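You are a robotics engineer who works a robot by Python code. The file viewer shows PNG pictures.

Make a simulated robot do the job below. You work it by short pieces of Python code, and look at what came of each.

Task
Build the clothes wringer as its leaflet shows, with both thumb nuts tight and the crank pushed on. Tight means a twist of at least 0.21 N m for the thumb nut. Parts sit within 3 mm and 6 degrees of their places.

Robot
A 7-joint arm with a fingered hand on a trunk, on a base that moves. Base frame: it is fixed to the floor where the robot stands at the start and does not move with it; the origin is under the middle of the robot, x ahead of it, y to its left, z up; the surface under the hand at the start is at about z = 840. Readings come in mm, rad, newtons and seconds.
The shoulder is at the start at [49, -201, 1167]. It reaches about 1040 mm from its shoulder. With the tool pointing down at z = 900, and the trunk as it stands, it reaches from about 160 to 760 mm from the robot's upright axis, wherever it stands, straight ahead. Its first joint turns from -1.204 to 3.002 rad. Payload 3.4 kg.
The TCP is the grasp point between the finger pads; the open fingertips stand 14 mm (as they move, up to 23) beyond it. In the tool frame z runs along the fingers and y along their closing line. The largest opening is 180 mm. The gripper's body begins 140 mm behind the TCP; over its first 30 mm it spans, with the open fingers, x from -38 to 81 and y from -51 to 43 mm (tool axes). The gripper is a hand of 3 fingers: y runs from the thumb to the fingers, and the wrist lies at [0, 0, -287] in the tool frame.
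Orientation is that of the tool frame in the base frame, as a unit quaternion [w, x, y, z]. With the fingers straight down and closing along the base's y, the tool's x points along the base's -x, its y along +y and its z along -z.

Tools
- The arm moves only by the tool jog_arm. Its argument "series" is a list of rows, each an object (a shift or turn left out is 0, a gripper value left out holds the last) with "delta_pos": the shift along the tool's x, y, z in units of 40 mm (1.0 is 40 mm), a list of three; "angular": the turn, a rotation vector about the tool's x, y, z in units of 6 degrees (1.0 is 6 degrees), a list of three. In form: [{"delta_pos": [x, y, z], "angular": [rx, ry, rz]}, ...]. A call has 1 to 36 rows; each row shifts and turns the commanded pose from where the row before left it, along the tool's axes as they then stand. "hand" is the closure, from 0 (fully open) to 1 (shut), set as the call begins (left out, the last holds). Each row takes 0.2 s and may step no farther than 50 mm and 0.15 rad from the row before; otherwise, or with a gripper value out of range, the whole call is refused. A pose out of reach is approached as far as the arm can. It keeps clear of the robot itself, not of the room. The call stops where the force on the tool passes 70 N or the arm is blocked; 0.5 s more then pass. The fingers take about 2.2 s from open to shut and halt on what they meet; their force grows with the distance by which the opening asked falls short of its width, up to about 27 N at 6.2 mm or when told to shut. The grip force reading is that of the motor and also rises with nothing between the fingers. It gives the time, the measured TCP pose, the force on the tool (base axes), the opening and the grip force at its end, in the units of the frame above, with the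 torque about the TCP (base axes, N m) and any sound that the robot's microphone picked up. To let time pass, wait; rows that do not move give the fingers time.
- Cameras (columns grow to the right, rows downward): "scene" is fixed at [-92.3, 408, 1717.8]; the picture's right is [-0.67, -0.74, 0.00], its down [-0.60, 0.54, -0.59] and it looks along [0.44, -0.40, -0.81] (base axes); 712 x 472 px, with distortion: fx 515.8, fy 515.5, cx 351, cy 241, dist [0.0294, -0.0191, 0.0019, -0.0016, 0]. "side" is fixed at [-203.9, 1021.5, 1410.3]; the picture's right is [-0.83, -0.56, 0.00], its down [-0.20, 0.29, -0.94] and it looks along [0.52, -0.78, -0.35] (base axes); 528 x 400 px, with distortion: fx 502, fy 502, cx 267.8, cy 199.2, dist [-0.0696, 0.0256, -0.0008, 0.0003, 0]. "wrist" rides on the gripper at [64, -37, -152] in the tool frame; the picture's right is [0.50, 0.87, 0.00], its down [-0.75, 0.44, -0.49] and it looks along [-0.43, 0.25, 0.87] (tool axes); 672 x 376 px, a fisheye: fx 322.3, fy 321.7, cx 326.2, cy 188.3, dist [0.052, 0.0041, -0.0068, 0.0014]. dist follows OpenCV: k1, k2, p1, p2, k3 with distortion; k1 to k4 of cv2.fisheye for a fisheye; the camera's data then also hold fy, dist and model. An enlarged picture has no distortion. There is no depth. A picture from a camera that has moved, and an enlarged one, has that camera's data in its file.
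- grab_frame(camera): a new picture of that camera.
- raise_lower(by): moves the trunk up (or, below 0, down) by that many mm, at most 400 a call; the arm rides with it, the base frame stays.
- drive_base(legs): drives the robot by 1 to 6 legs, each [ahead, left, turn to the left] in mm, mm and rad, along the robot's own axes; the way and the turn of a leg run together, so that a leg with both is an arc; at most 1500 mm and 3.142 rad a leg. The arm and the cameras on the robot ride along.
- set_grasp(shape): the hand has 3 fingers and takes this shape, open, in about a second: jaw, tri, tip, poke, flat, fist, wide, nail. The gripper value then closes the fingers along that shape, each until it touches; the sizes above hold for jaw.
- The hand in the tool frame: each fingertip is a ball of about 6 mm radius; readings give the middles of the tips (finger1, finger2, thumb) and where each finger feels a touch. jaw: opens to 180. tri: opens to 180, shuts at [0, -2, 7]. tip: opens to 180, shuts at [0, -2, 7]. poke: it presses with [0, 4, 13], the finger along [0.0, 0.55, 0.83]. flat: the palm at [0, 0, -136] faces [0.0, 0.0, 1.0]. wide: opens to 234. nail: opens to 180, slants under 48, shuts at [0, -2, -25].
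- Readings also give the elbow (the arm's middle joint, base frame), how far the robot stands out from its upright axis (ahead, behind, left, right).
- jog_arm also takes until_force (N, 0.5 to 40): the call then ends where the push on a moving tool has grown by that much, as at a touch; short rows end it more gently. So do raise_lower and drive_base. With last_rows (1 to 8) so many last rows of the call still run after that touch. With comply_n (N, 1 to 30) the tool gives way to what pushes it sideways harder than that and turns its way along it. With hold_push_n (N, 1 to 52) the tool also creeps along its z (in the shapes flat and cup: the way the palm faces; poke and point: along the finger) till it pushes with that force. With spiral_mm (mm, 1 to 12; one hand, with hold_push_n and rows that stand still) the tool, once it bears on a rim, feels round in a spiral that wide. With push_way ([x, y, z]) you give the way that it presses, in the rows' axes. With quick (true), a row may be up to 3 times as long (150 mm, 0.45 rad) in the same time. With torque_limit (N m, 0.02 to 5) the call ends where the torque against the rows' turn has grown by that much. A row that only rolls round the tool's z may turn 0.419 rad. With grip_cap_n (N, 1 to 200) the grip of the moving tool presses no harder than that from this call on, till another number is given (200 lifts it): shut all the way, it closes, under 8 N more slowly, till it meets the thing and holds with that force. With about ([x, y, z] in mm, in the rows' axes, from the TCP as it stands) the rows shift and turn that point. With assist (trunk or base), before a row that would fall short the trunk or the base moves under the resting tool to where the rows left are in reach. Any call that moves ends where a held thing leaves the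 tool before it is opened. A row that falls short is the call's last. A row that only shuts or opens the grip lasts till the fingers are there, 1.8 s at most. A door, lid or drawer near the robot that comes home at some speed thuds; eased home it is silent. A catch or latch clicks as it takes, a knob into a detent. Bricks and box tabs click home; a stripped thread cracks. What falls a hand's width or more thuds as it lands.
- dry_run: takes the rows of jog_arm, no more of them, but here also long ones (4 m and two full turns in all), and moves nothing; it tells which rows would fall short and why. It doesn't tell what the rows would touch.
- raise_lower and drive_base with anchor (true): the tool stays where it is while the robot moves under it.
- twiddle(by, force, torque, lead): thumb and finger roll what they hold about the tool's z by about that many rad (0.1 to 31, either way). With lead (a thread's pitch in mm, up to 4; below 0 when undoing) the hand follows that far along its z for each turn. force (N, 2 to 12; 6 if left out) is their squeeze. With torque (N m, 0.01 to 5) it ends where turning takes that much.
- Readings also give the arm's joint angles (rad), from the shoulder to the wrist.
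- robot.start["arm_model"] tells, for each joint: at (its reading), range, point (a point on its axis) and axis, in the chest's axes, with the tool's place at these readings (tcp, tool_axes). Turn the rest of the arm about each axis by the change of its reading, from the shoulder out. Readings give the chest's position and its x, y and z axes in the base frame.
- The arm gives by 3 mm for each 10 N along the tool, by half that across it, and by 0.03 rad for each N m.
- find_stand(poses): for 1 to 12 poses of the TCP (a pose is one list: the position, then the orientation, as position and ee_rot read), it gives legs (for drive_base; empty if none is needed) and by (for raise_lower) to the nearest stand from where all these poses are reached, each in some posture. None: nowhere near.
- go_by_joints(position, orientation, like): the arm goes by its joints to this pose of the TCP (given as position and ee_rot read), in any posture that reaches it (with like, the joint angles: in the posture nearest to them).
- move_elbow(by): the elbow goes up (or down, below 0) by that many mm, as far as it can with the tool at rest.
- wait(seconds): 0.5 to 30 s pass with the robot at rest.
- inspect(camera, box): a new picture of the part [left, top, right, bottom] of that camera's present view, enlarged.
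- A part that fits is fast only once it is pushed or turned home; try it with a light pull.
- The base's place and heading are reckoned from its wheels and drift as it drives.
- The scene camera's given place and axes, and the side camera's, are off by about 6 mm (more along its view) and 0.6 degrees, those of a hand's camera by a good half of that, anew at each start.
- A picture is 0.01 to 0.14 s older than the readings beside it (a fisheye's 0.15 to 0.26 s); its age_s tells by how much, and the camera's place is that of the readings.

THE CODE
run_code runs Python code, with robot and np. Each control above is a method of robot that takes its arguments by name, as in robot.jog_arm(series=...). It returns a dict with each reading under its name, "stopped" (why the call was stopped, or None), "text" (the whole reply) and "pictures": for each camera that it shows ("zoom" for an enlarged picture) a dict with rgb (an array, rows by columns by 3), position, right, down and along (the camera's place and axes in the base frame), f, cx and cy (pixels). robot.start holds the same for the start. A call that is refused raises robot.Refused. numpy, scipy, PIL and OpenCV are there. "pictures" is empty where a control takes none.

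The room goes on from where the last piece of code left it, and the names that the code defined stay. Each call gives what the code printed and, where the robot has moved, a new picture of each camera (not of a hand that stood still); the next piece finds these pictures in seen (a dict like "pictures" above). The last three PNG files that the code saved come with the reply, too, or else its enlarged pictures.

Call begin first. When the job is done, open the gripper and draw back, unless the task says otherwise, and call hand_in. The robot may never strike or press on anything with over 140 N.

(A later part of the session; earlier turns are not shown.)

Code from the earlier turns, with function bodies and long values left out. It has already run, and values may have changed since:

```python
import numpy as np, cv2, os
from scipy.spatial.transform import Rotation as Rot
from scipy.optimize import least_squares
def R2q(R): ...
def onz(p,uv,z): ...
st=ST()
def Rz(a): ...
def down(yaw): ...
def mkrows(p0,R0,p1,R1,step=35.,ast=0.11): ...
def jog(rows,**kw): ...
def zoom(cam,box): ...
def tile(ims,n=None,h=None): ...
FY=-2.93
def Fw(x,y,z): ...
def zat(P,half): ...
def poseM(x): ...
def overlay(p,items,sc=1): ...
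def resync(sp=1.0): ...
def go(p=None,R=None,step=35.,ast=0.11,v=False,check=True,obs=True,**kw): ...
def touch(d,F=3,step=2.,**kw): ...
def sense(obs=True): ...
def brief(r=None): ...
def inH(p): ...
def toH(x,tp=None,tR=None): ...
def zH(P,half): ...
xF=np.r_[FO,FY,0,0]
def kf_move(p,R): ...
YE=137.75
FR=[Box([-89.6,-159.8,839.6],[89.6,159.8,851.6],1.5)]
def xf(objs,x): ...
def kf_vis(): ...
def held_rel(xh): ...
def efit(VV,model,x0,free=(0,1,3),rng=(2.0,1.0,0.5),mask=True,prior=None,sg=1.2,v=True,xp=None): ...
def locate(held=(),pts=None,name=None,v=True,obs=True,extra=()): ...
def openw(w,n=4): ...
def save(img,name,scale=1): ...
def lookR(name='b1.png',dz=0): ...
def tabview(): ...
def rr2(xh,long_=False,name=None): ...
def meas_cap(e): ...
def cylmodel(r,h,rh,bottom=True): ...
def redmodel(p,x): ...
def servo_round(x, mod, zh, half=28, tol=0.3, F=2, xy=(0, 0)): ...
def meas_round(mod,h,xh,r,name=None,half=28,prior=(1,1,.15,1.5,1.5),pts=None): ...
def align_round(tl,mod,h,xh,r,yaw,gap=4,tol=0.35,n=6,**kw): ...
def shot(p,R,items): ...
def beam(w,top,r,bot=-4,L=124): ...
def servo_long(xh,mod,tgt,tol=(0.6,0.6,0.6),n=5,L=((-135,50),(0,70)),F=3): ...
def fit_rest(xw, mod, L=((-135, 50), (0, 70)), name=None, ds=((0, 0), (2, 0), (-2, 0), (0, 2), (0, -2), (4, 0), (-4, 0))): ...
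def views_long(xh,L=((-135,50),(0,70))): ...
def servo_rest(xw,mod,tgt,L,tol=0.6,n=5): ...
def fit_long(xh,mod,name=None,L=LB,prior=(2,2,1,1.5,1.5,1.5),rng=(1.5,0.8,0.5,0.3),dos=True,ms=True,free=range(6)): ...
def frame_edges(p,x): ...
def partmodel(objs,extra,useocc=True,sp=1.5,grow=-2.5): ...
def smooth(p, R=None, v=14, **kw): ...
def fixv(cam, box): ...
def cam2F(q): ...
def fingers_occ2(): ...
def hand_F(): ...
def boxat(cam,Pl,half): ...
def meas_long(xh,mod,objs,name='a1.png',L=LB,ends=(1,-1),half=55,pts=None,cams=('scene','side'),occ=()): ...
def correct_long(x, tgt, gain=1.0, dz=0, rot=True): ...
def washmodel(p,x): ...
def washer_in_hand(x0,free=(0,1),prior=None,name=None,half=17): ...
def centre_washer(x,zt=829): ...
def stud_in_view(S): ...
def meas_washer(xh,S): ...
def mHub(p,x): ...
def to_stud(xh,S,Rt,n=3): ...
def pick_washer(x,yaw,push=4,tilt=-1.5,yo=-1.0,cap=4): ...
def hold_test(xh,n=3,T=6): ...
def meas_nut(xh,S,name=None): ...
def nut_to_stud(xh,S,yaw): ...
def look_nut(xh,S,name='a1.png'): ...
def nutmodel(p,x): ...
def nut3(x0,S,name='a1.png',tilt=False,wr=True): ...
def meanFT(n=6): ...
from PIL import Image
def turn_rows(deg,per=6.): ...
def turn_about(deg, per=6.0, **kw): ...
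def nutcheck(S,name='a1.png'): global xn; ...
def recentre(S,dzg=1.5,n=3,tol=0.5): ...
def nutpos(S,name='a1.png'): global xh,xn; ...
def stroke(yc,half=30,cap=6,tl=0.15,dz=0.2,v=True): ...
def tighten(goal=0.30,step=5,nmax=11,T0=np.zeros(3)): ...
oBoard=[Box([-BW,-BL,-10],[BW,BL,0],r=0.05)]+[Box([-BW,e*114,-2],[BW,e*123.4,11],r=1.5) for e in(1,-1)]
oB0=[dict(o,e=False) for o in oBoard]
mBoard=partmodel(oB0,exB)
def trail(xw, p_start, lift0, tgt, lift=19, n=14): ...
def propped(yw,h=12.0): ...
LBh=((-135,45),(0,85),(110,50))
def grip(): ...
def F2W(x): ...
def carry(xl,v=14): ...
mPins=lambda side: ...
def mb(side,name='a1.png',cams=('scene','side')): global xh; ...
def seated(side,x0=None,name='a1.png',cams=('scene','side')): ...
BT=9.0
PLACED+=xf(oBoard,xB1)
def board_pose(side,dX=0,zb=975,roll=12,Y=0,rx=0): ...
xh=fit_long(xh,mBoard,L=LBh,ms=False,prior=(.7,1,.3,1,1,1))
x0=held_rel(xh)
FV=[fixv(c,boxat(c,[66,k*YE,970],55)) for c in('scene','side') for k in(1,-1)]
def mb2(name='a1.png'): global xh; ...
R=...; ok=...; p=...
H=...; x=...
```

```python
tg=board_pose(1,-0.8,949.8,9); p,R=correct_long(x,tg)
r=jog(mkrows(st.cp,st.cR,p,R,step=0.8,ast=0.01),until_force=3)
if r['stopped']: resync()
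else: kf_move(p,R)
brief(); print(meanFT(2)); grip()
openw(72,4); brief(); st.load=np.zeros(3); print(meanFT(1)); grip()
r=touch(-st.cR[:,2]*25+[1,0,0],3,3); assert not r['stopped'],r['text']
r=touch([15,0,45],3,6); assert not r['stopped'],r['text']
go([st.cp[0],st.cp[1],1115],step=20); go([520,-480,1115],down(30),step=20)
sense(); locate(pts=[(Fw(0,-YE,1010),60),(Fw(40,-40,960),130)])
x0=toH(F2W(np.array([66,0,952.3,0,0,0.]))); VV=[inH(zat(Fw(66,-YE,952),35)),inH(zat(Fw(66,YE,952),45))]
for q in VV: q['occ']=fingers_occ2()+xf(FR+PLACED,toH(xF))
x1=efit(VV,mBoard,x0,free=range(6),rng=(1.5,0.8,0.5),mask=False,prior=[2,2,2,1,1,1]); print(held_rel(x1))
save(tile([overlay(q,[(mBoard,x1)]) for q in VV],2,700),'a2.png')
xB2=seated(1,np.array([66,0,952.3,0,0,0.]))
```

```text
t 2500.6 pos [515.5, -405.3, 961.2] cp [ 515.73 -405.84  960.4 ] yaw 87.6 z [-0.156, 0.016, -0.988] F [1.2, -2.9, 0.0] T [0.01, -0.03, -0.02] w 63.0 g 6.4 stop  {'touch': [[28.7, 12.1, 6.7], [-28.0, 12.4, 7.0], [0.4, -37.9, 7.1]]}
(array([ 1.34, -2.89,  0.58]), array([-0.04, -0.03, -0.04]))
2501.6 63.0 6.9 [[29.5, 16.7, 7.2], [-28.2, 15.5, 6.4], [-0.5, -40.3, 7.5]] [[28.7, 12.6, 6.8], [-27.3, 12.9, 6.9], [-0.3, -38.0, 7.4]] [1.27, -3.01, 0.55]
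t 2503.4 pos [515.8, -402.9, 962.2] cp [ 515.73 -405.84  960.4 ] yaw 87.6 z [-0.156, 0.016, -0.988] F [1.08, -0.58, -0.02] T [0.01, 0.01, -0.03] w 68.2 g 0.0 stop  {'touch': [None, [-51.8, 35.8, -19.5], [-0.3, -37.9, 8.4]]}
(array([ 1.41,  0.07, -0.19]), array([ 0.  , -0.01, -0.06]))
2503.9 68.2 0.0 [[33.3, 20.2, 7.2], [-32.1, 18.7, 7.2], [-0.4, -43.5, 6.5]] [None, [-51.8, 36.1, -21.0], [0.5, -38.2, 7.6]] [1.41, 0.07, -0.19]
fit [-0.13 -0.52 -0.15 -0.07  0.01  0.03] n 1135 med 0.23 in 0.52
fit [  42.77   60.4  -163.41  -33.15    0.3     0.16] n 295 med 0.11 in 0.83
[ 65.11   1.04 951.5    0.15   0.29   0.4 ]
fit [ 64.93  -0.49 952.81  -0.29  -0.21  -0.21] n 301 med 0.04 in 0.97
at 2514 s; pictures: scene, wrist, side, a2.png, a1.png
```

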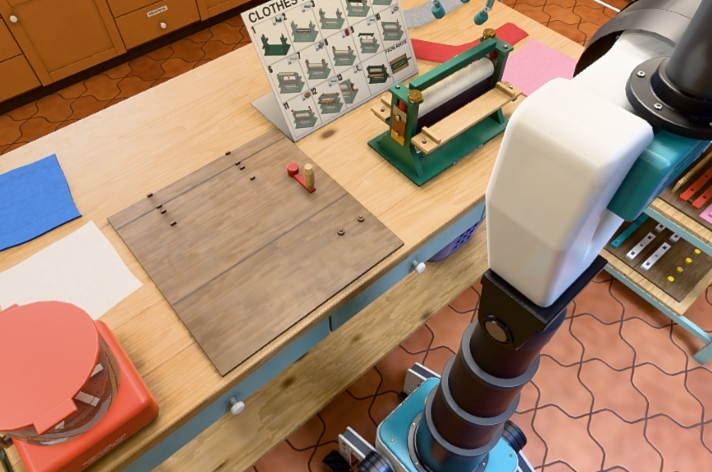

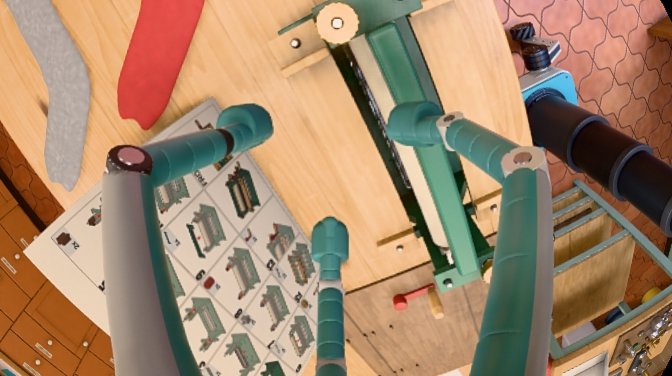

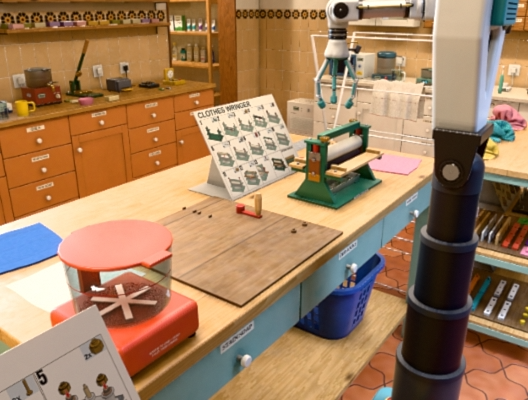

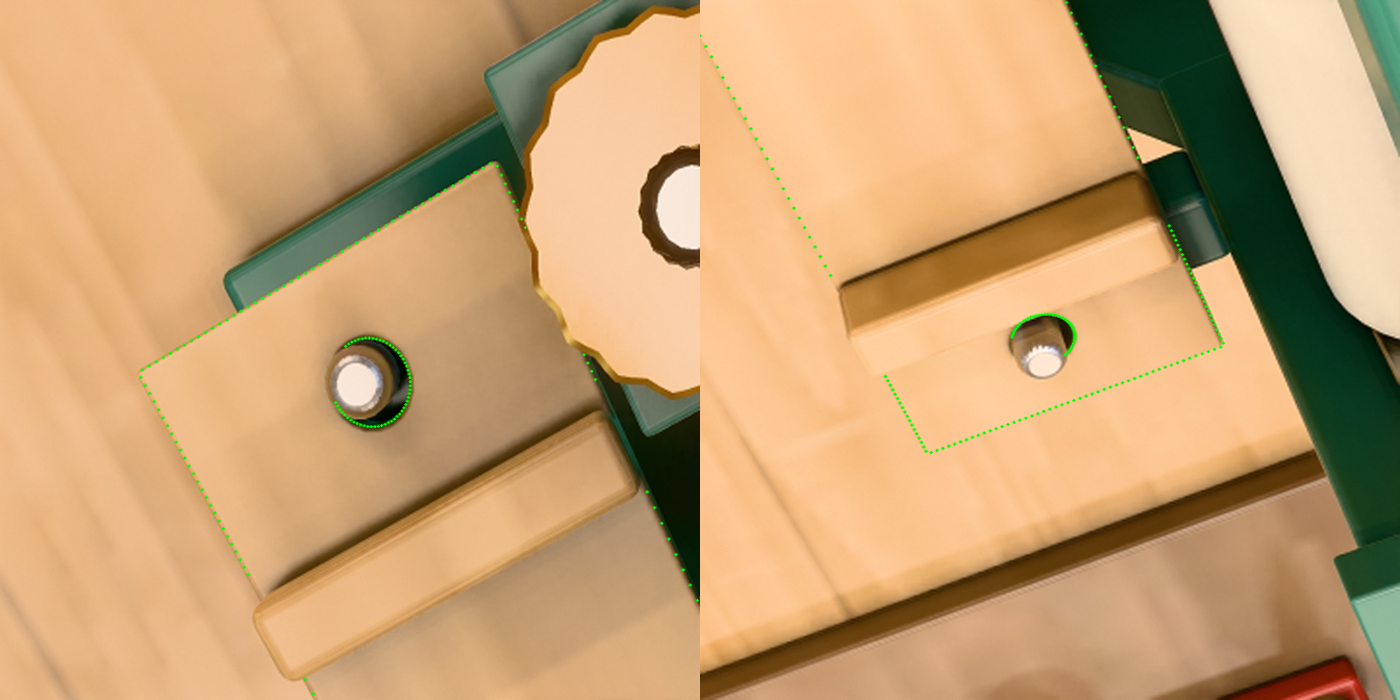

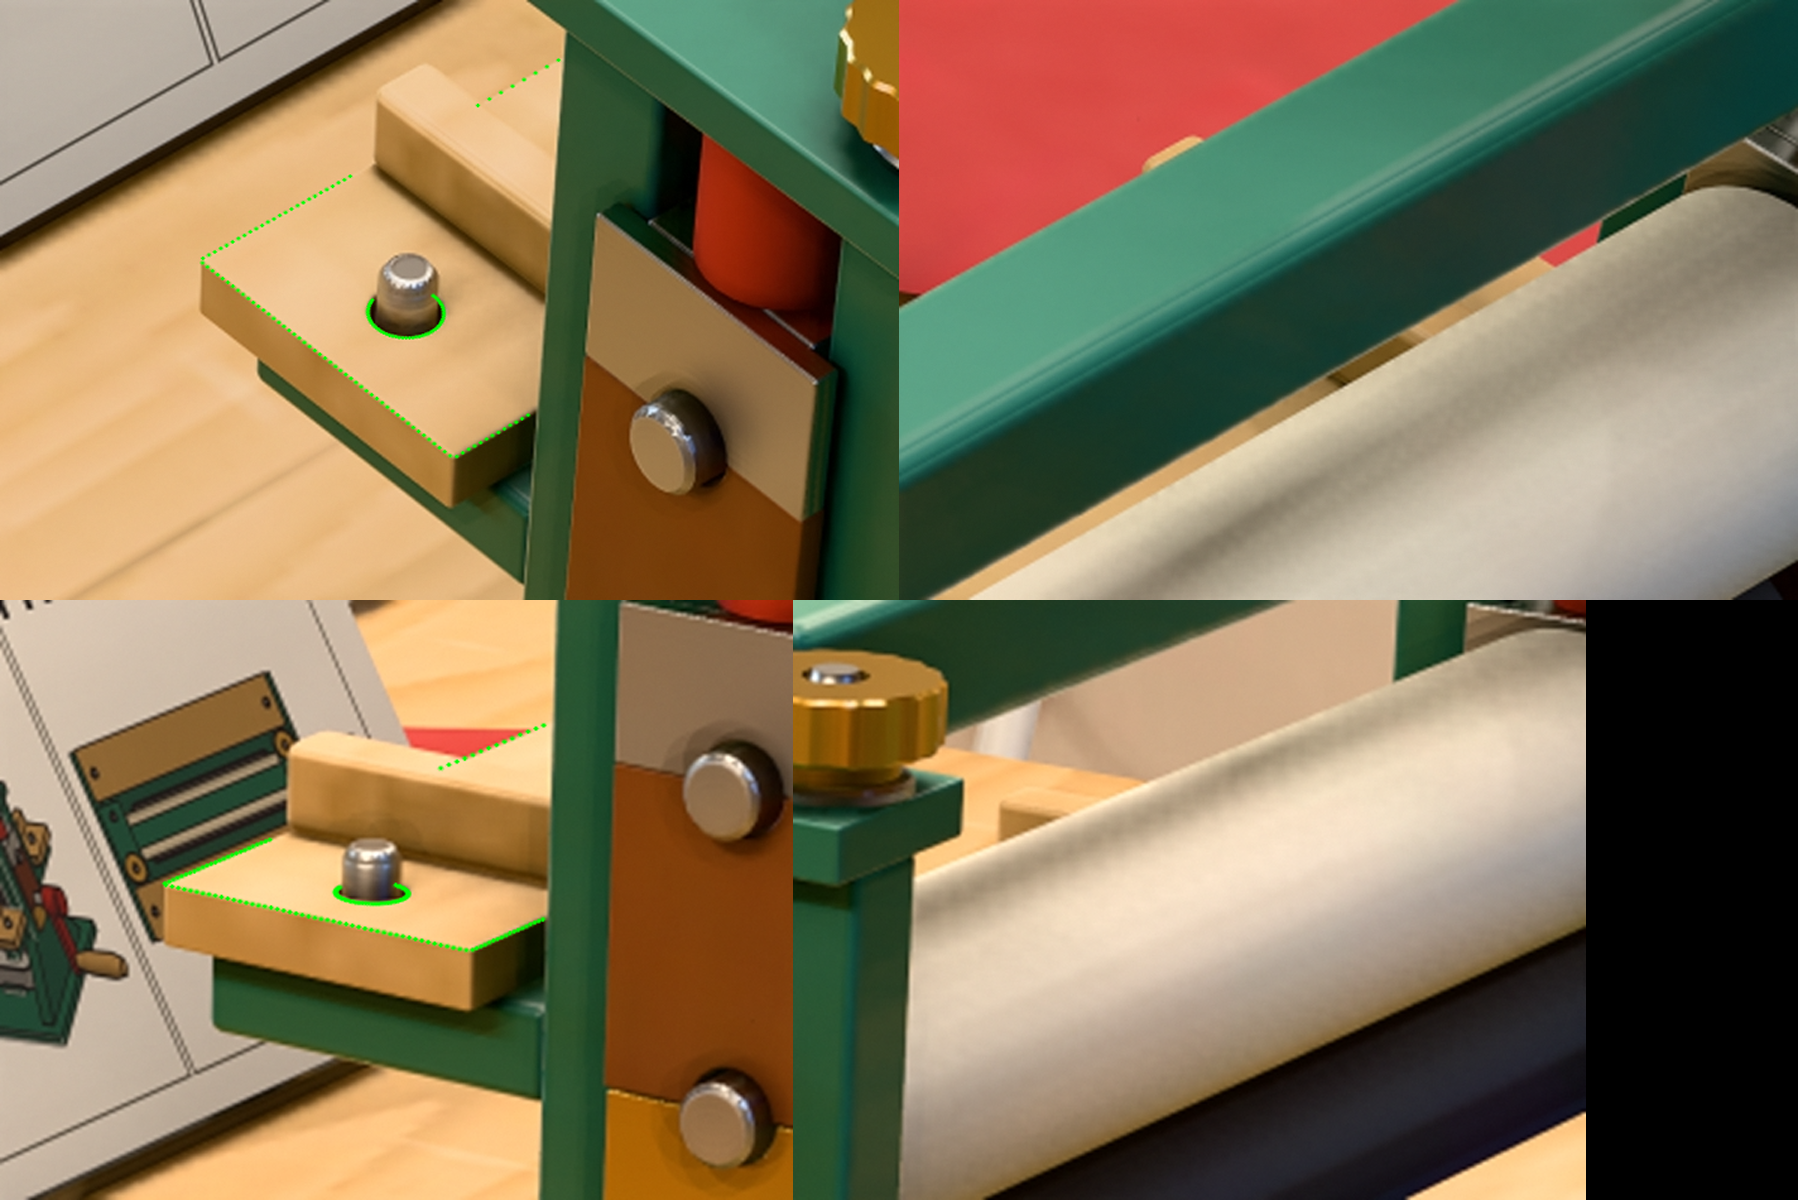

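```python
xB2=np.array([65.1,0,952.3,0,0,0.]); PLACED+=xf(oBoard,xB2)
sense(); 
# leaflet step 13 and final pictures with the wrist camera
w=st.w
zs=[zoom('wrist',[275,240,325,290]),zoom('wrist',[255,205,305,255]),zoom('wrist',[215,165,275,225])]
zs+=[zoom('scene',[338,72,372,102]),zoom('scene',[362,55,396,85])]
save(tile([q['rgb'] for q in zs],3,620),'a1.png')
go([470,-600,1115],down(50),step=20); go([445,-660,1060],down(56),step=15); openw(100,3); print(st.r['elbow'],st.r['joint angles'])
sense(); locate(pts=[(Fw(0,-YE,1010),60),(Fw(0,-YE,930),110)])
save(tile([zat(Fw(0,-172,937),22)['rgb'],zat(Fw(0,-160,940),70)['rgb']],2,800),'a2.png')
```

```text
[82.4, -581.1, 1410.8] [1.564, 1.487, -1.712, 1.569, 1.566, -1.421, -2.463]
fit [-1.21  0.2   0.11  0.06 -0.02 -0.01] n 1737 med 0.18 in 0.65
at 2521 s; pictures: scene, wrist, side, a1.png, a2.png
```

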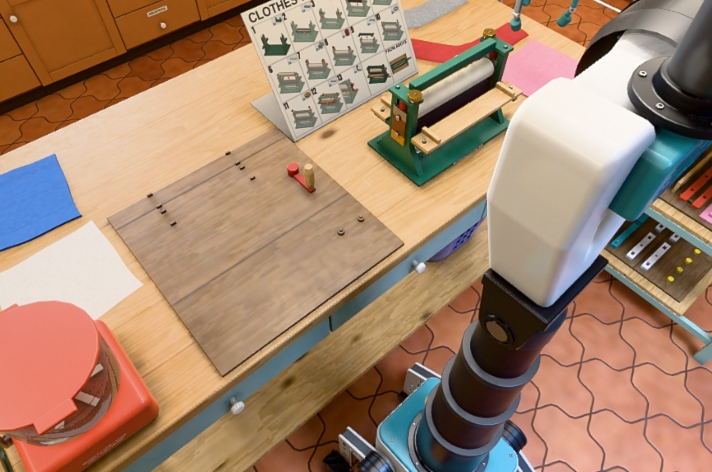

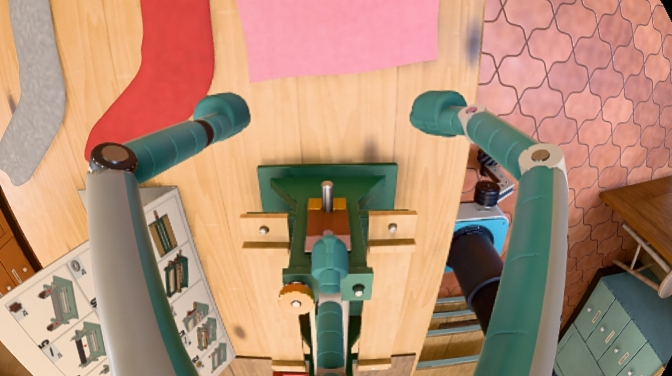

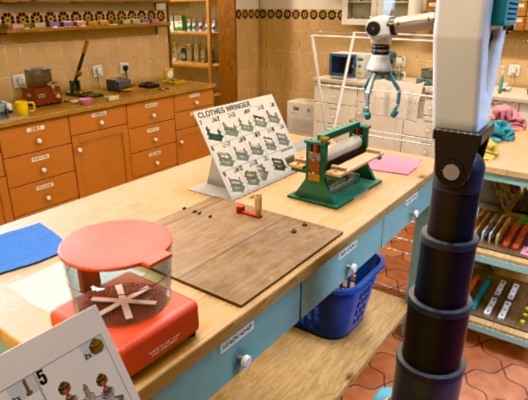

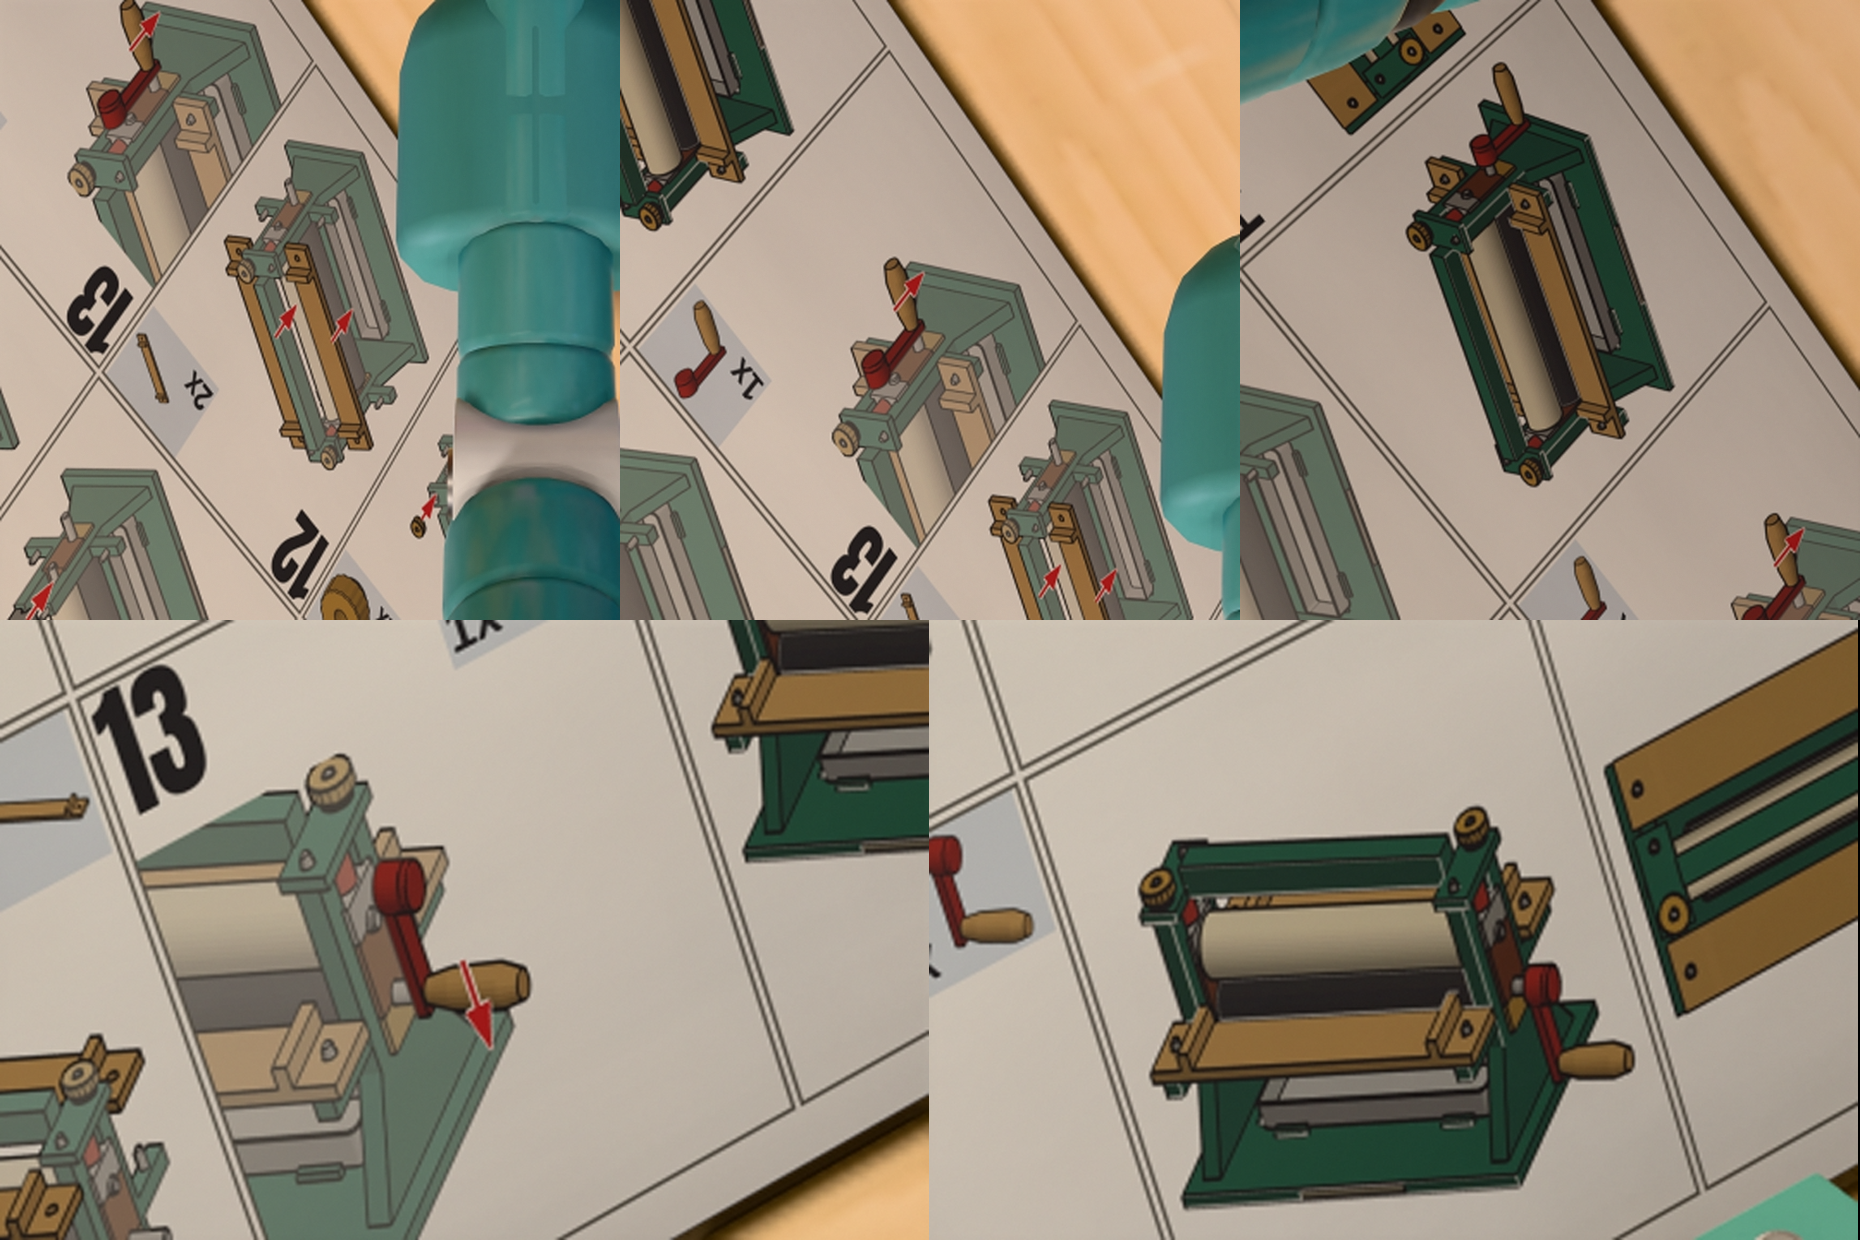

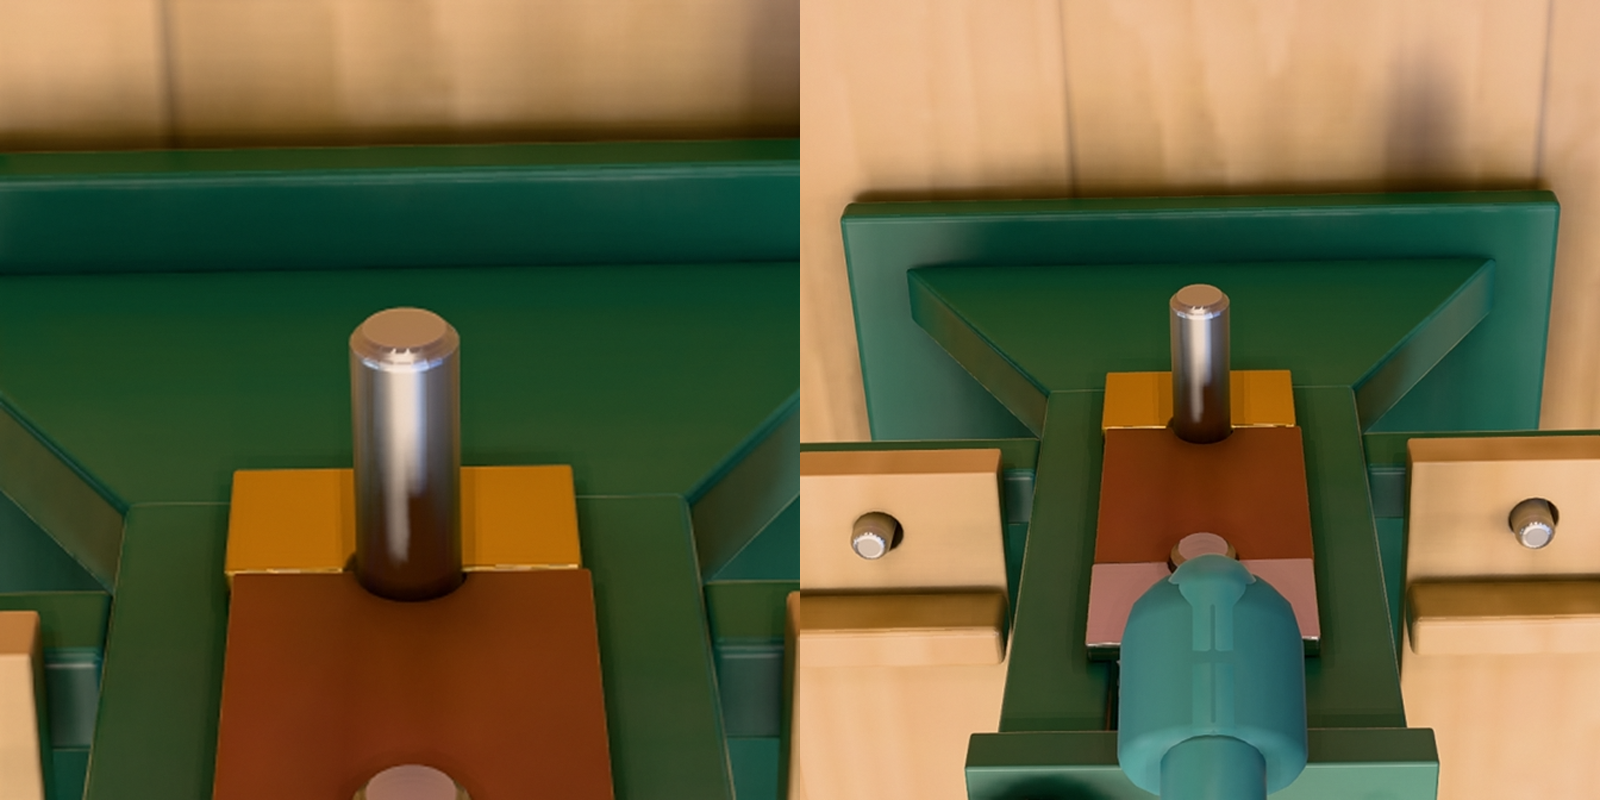

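```python
am=robot.start['arm_model']; print(am if isinstance(am,str) else [ (k,am[k]) for k in am] if isinstance(am,dict) else am)
def side_R(pitch,adir,side_yaw=0):
    # tool z along +Y' pitched down; adir = tool-frame direction (deg) that points down
    z=Rz(FY+side_yaw)@np.array([0,np.cos(np.radians(pitch)),-np.sin(np.radians(pitch))]); dn=np.array([0,0,-1.]); dn=dn-z*(dn@z); dn/=np.linalg.norm(dn); s=np.cross(z,dn)
    a=np.radians(adir); x=dn*np.cos(a)-s*np.sin(a); return np.c_[x,np.cross(z,x),z]
P1=Fw(0,-215,937); P2=Fw(0,-178,937)
for pitch in (0,15,30,45):
    for ad in (90,210,330):
        R=side_R(pitch,ad); q=R2q(R)
        r=robot.find_stand(poses=[list(map(float,np.r_[P1,q])),list(map(float,np.r_[P2,q]))]); print(pitch,ad,r['text'].replace('\n',' | ')[:200])
```

```text
[('at', [1.99421, 0.10297, -1.15872, 1.5221, 1.90485, -2.0101, -0.0082]), ('range', [[-1.15192, 2.96706], [-0.40143, 2.56563], [-2.56563, 2.56563], [0.03491, 2.51327], [-2.86234, 2.86234], [-2.00713, 2.00713], [-3.00197, 3.00197]]), ('point', [[15.6, -124.0, 0.5], [15.6, -198.9, 0.6], [120.1, -210.7, 48.2], [361.4, -209.0, 172.2], [386.4, -110.7, 232.7], [443.8, 107.6, 341.3], [449.4, 107.5, 286.6]]), ('axis', [[-0.0002, -1.0, 0.0017], [0.4142, -0.0017, -0.9102], [0.9053, -0.1023, 0.4122], [-0.4171, -0.3969, 0.8176], [-0.0359, 0.9061, 0.4216], [0.9947, -0.0083, 0.1024], [0.1024, -0.0024, -0.9947]]), ('slides', [False, False, False, False, False, False, False]), ('tcp', [473.2, 106.9, 55.6]), ('tool_axes', [[-0.9947, 0.0, -0.1024], [0.0003, 1.0, -0.0024], [0.1024, -0.0024, -0.9947]])]
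0 90 legs: [[0.0, -225.0, 0.0]] | by: -400.0
0 210 legs: [[0.0, -225.0, 0.0]] | by: -400.0
0 330 legs: [[0.0, -225.0, 0.0]] | by: -400.0
15 90 legs: [[0.0, -225.0, 0.0]] | by: -300.0
15 210 legs: [[0.0, -225.0, 0.0]] | by: -300.0
15 330 legs: [[0.0, -225.0, 0.0]] | by: -300.0
30 90 legs: [[0.0, -300.0, 0.0]] | by: -100.0
30 210 legs: [[0.0, -300.0, 0.0]] | by: -100.0
30 330 legs: [[0.0, -225.0, 0.0]] | by: -200.0
45 90 legs: [[0.0, -225.0, 0.0]] | by: -100.0
45 210 legs: [[0.0, -225.0, 0.0]] | by: -100.0
45 330 legs: [[0.0, -225.0, 0.0]] | by: -100.0
at 2521 s; pictures: scene, wrist, side
```

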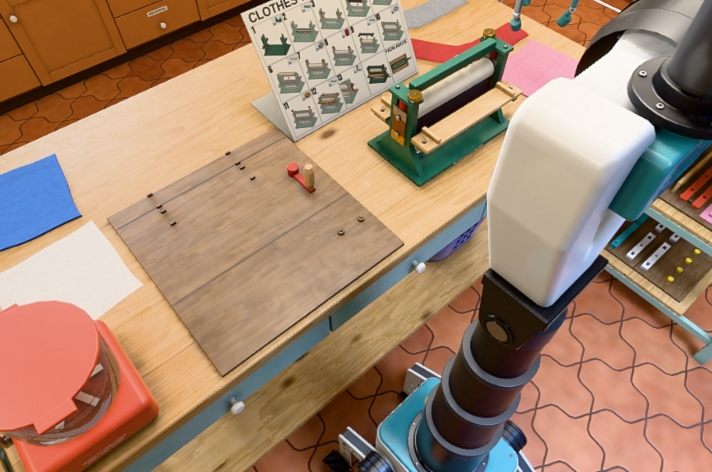

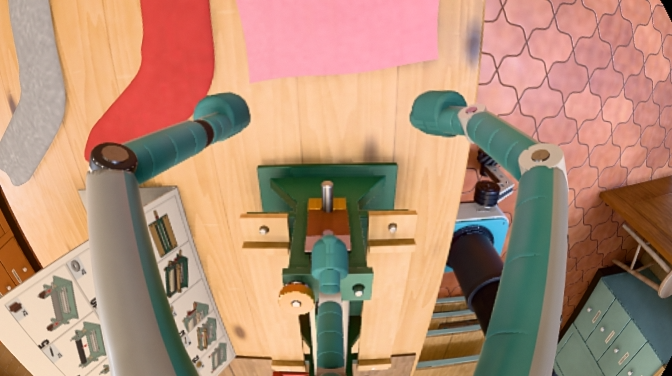

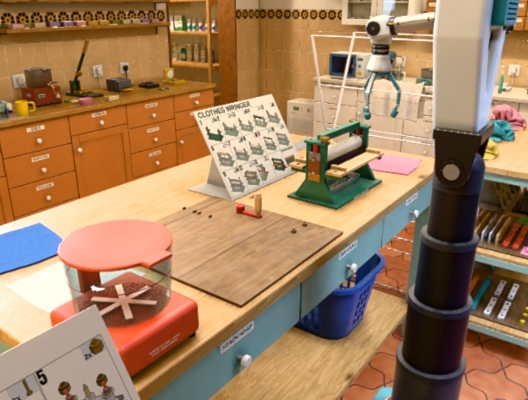

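```python
go([400,-640,1120],down(0),step=20); go([330,-600,1150],down(-80),step=20); go([300,-560,1150],down(-150),step=20); print(st.r['elbow'],st.r['joint angles'])
sense(); W1=st.w
Image.fromarray(W1['rgb']).resize((1344,752),Image.LANCZOS).save('a0.png')
S1=zoom('scene',[500,150,711,471]); save(S1['rgb'],'a1.png'); print(S1['rgb'].shape)
S2=zoom('side',[380,80,527,399]); save(S2['rgb'],'a2.png'); print(S2['rgb'].shape)
```

```text
[-67.4, -579.9, 1411.2] [1.489, 1.883, -1.377, 2.215, 1.655, -1.648, 1.382]
(475, 712, 3)
(399, 528, 3)
at 2530 s; pictures: scene, wrist, side, a0.png, a1.png, a2.png
```

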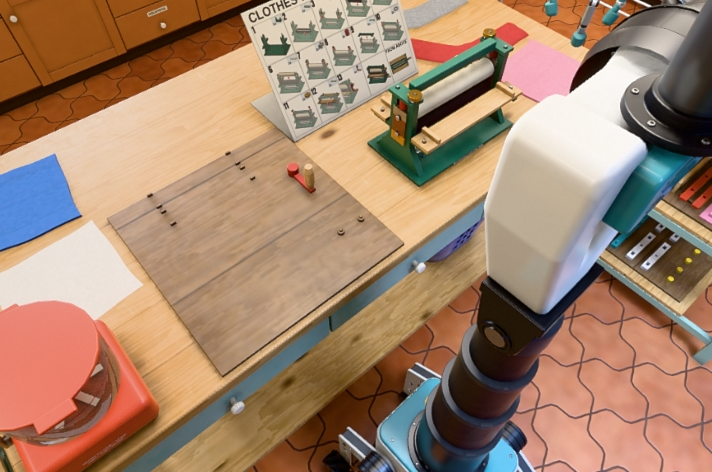

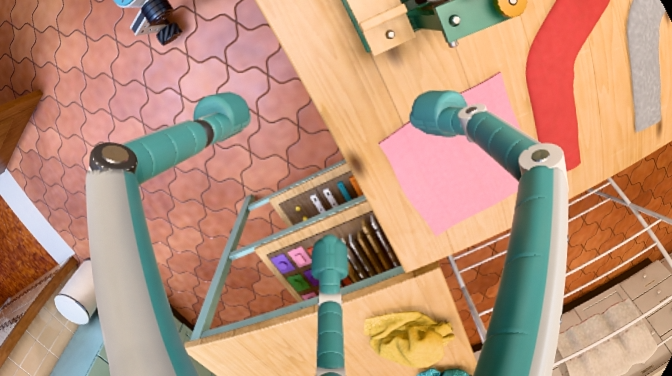

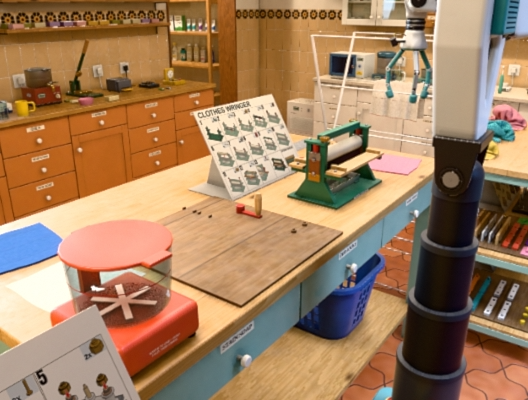

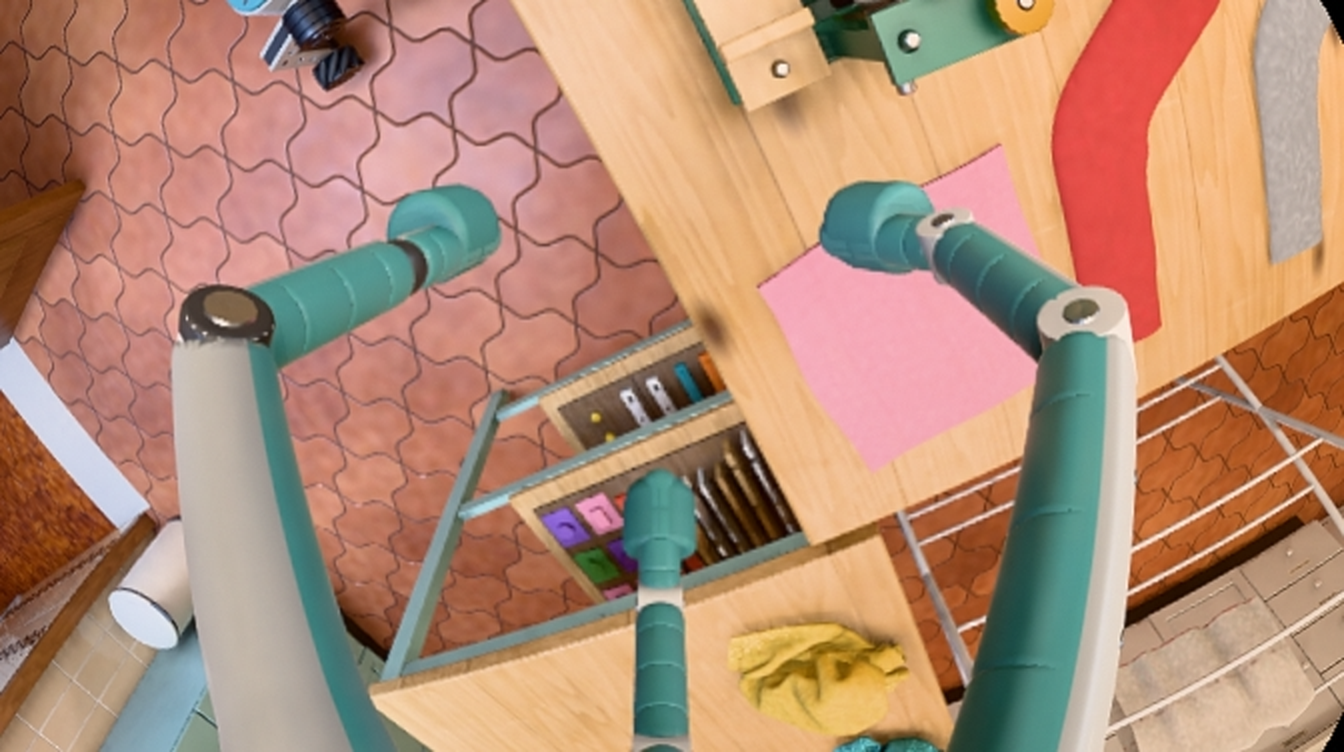

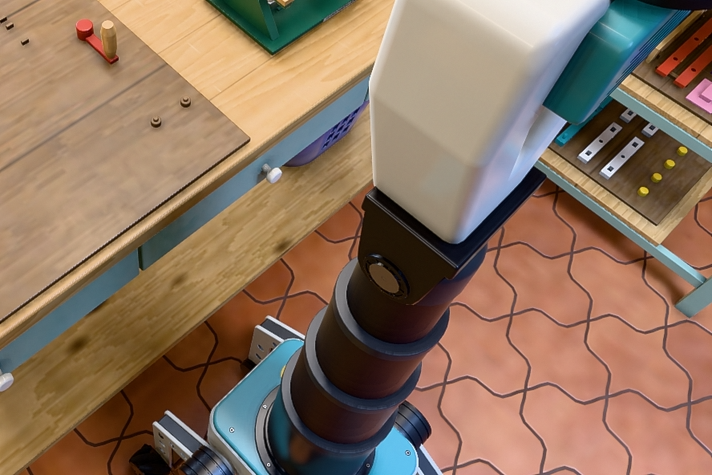

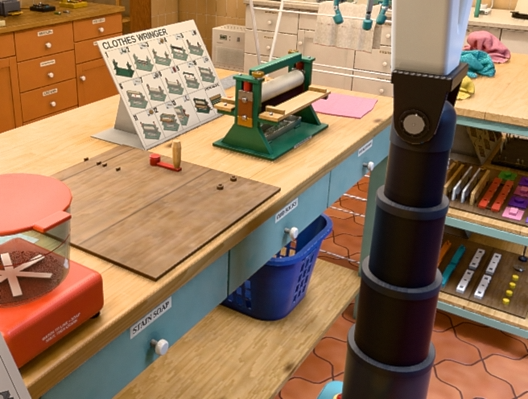

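```python
def oz(px,z): return np.round(onz(W1,(px[0]/2,px[1]/2),z)).tolist()
print('leg foot',oz((497,395),0),' scene',np.round(onz(S1,(686,316),0)).tolist())
print('wheel',oz((338,88),0))
for z in (760,800,840): print('side table corner',z,oz((372,688),z),oz((878,527),z),'cloth',oz((800,630),z+20))
print('table front edge',oz((515,0),839.6),oz((810,545),839.6),'right edge',oz((1344,280),839.6))
print('pink',oz((760,288),840),oz((875,470),840),oz((1002,146),840),' red sock',oz((1150,335),840),oz((1055,140),840))
print('rack',oz((900,512),700),oz((900,512),1000))
AM=robot.start['arm_model']; q0=np.array(AM['at']); PT=np.array(AM['point']); AX=np.array(AM['axis']); AX/=np.linalg.norm(AX,axis=1,keepdims=True); RG=np.array(AM['range'])
T0_=np.array(AM['tcp']); R0_=np.array(AM['tool_axes']).T
def fk(q):
    R=np.eye(3); t=np.zeros(3); pts=[]
    for i in range(7):
        pts.append(R@PT[i]+t); Ri=Rot.from_rotvec(AX[i]*(q[i]-q0[i])).as_matrix(); t=R@(PT[i]-Ri@PT[i])+t; R=R@Ri
    return R@T0_+t,R@R0_,np.array(pts)
p,R,pts=fk(np.array(st.r['joint angles'])); C=np.array(st.r['chest position']); CA=np.array(st.r['chest axes']).T
print(C+CA@p,st.p,np.round(CA@R,2).tolist(),np.round(st.R,2).tolist()); print(np.round(C+pts@CA.T).tolist(), st.r['elbow']); print(st.r['stands out'])
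```

```text
leg foot [-382.0, -982.0, 0.0]  scene [-378.0, -979.0, 0.0]
wheel [-254.0, -208.0, 0.0]
side table corner 760 [-491.0, -1028.0, 760.0] [312.0, -1065.0, 760.0] cloth [166.0, -1167.0, 780.0]
side table corner 800 [-430.0, -989.0, 800.0] [314.0, -1023.0, 800.0] cloth [179.0, -1116.0, 820.0]
side table corner 840 [-369.0, -950.0, 840.0] [315.0, -981.0, 840.0] cloth [192.0, -1064.0, 860.0]
table front edge [272.0, -418.0, 840.0] [246.0, -967.0, 840.0] right edge [934.0, -994.0, 840.0]
pink [317.0, -692.0, 840.0] [336.0, -909.0, 840.0] [537.0, -676.0, 840.0]  red sock [638.0, -914.0, 840.0] [583.0, -691.0, 840.0]
rack [343.0, -1119.0, 700.0] [340.0, -809.0, 1000.0]
[ 296.46 -559.61 1151.03] [ 300.7 -560.8 1149. ] [[0.87, 0.5, 0.0], [0.5, -0.87, 0.0], [0.0, 0.0, -1.0]] [[0.87, 0.5, -0.0], [0.5, -0.87, 0.0], [-0.0, -0.0, -1.0]]
[[17.0, -133.0, 1396.0], [17.0, -208.0, 1396.0], [-18.0, -317.0, 1398.0], [-71.0, -583.0, 1407.0], [47.0, -576.0, 1419.0], [296.0, -560.0, 1438.0], [296.0, -560.0, 1383.0]] [-67.4, -579.9, 1411.2]
[386.0, 258.0, 239.0, 654.0]
at 2530 s; pictures: none, as the robot has not moved
```

```python
def ik(p,R,C,qs,w=0.02):
    mid=RG.mean(1); hw=(RG[:,1]-RG[:,0])/2
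    def f(q):
        pp,RR,pts=fk(q); return np.r_[(C+pp-p)/2,Rot.from_matrix(R.T@RR).as_rotvec()*200,((q-mid)/hw)**3*2,(q-qs)*w]
    s=least_squares(f,np.clip(qs,RG[:,0]+.01,RG[:,1]-.01),bounds=(RG[:,0],RG[:,1])); pp,RR,pts=fk(s.x); return s.x,np.linalg.norm(C+pp-p),C+pts[3]
for dy in (-280,-330,-400):
  for cz in (1150,1250,1350):
    for ad in (90,210):
        o=[]
        for P in (Fw(0,-215,937),Fw(0,-176,937)):
            q,e,el=ik(P,side_R(0,ad),np.array([-27,dy-7,cz]),np.array([1.0,1.3,-1.3,1.6,0,-1.5,0])); o.append((np.round(q,2).tolist(),round(e,1),np.round(el).tolist()))
        print(dy,cz,ad,o[0],o[1][0][5])
go([400,-500,1150],down(-70),step=22); go([500,-200,1130],down(10),step=22); go([585,-60,1050],down(80),step=20); go([590,-55,960],down(87),step=15); print(st.r['elbow'],st.r['joint angles'])
sense(); K1=zat([568,-54,875],55)
save(tile([K1['rgb'],zoom('side',[228,185,273,225])['rgb'],zoom('scene',[278,152,323,197])['rgb']],3,640),'a1.png')
```

```text
-280 1150 90 ([1.72, 1.18, -2.29, 1.15, -2.86, -1.64, 1.07], np.float64(0.0), [157.0, -833.0, 1156.0]) -1.53
-280 1150 210 ([0.29, 0.91, 0.12, 1.35, 2.45, -1.77, -0.28], np.float64(0.0), [87.0, -793.0, 938.0]) -1.69
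-280 1250 90 ([1.36, 1.04, -2.14, 0.9, -2.83, -1.73, 0.93], np.float64(0.0), [199.0, -804.0, 1190.0]) -1.61
-280 1250 210 ([0.34, 0.87, -0.07, 1.12, 2.4, -1.81, -0.53], np.float64(0.0), [103.0, -779.0, 1026.0]) -1.73
-280 1350 90 ([1.02, 0.75, -2.04, 0.34, -2.73, -1.97, 0.87], np.float64(0.4), [238.0, -728.0, 1182.0]) -1.79
-280 1350 210 ([0.53, 0.75, -0.26, 0.69, 2.27, -1.94, -0.82], np.float64(0.1), [161.0, -742.0, 1119.0]) -1.82
-330 1150 90 ([1.76, 1.19, -2.31, 1.31, -2.86, -1.5, 1.06], np.float64(0.0), [154.0, -884.0, 1162.0]) -1.39
-330 1150 210 ([0.23, 0.84, 0.15, 1.51, 2.4, -1.67, -0.21], np.float64(0.0), [78.0, -827.0, 914.0]) -1.6
-330 1250 90 ([1.41, 1.06, -2.16, 1.09, -2.84, -1.58, 0.9], np.float64(0.0), [194.0, -859.0, 1201.0]) -1.47
-330 1250 210 ([0.25, 0.81, -0.0, 1.31, 2.36, -1.71, -0.46], np.float64(0.0), [86.0, -815.0, 1003.0]) -1.64
-330 1350 90 ([1.13, 0.83, -2.14, 0.69, -2.73, -1.75, 0.79], np.float64(0.0), [234.0, -803.0, 1218.0]) -1.63
-330 1350 210 ([0.37, 0.74, -0.19, 0.97, 2.3, -1.79, -0.72], np.float64(0.0), [124.0, -790.0, 1094.0]) -1.7
-400 1150 90 ([1.76, 1.18, -2.26, 1.49, -2.86, -1.31, 1.04], np.float64(0.0), [159.0, -952.0, 1163.0]) -1.21
-400 1150 210 ([0.19, 0.75, 0.15, 1.7, 2.32, -1.55, -0.13], np.float64(0.0), [74.0, -873.0, 885.0]) -1.48
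-400 1250 90 ([1.46, 1.05, -2.18, 1.28, -2.81, -1.39, 0.87], np.float64(0.0), [200.0, -926.0, 1209.0]) -1.3
-400 1250 210 ([0.18, 0.72, 0.02, 1.5, 2.29, -1.58, -0.37], np.float64(0.0), [73.0, -862.0, 974.0]) -1.52
-400 1350 90 ([1.2, 0.85, -2.17, 0.95, -2.72, -1.53, 0.73], np.float64(0.0), [238.0, -878.0, 1237.0]) -1.44
-400 1350 210 ([0.25, 0.67, -0.13, 1.21, 2.25, -1.64, -0.63], np.float64(0.0), [97.0, -842.0, 1065.0]) -1.57
[362.5, -342.5, 1299.0] [1.265, 0.454, -1.569, 1.627, 1.281, -1.457, -1.897]
at 2542 s; pictures: scene, wrist, side, a1.png
```

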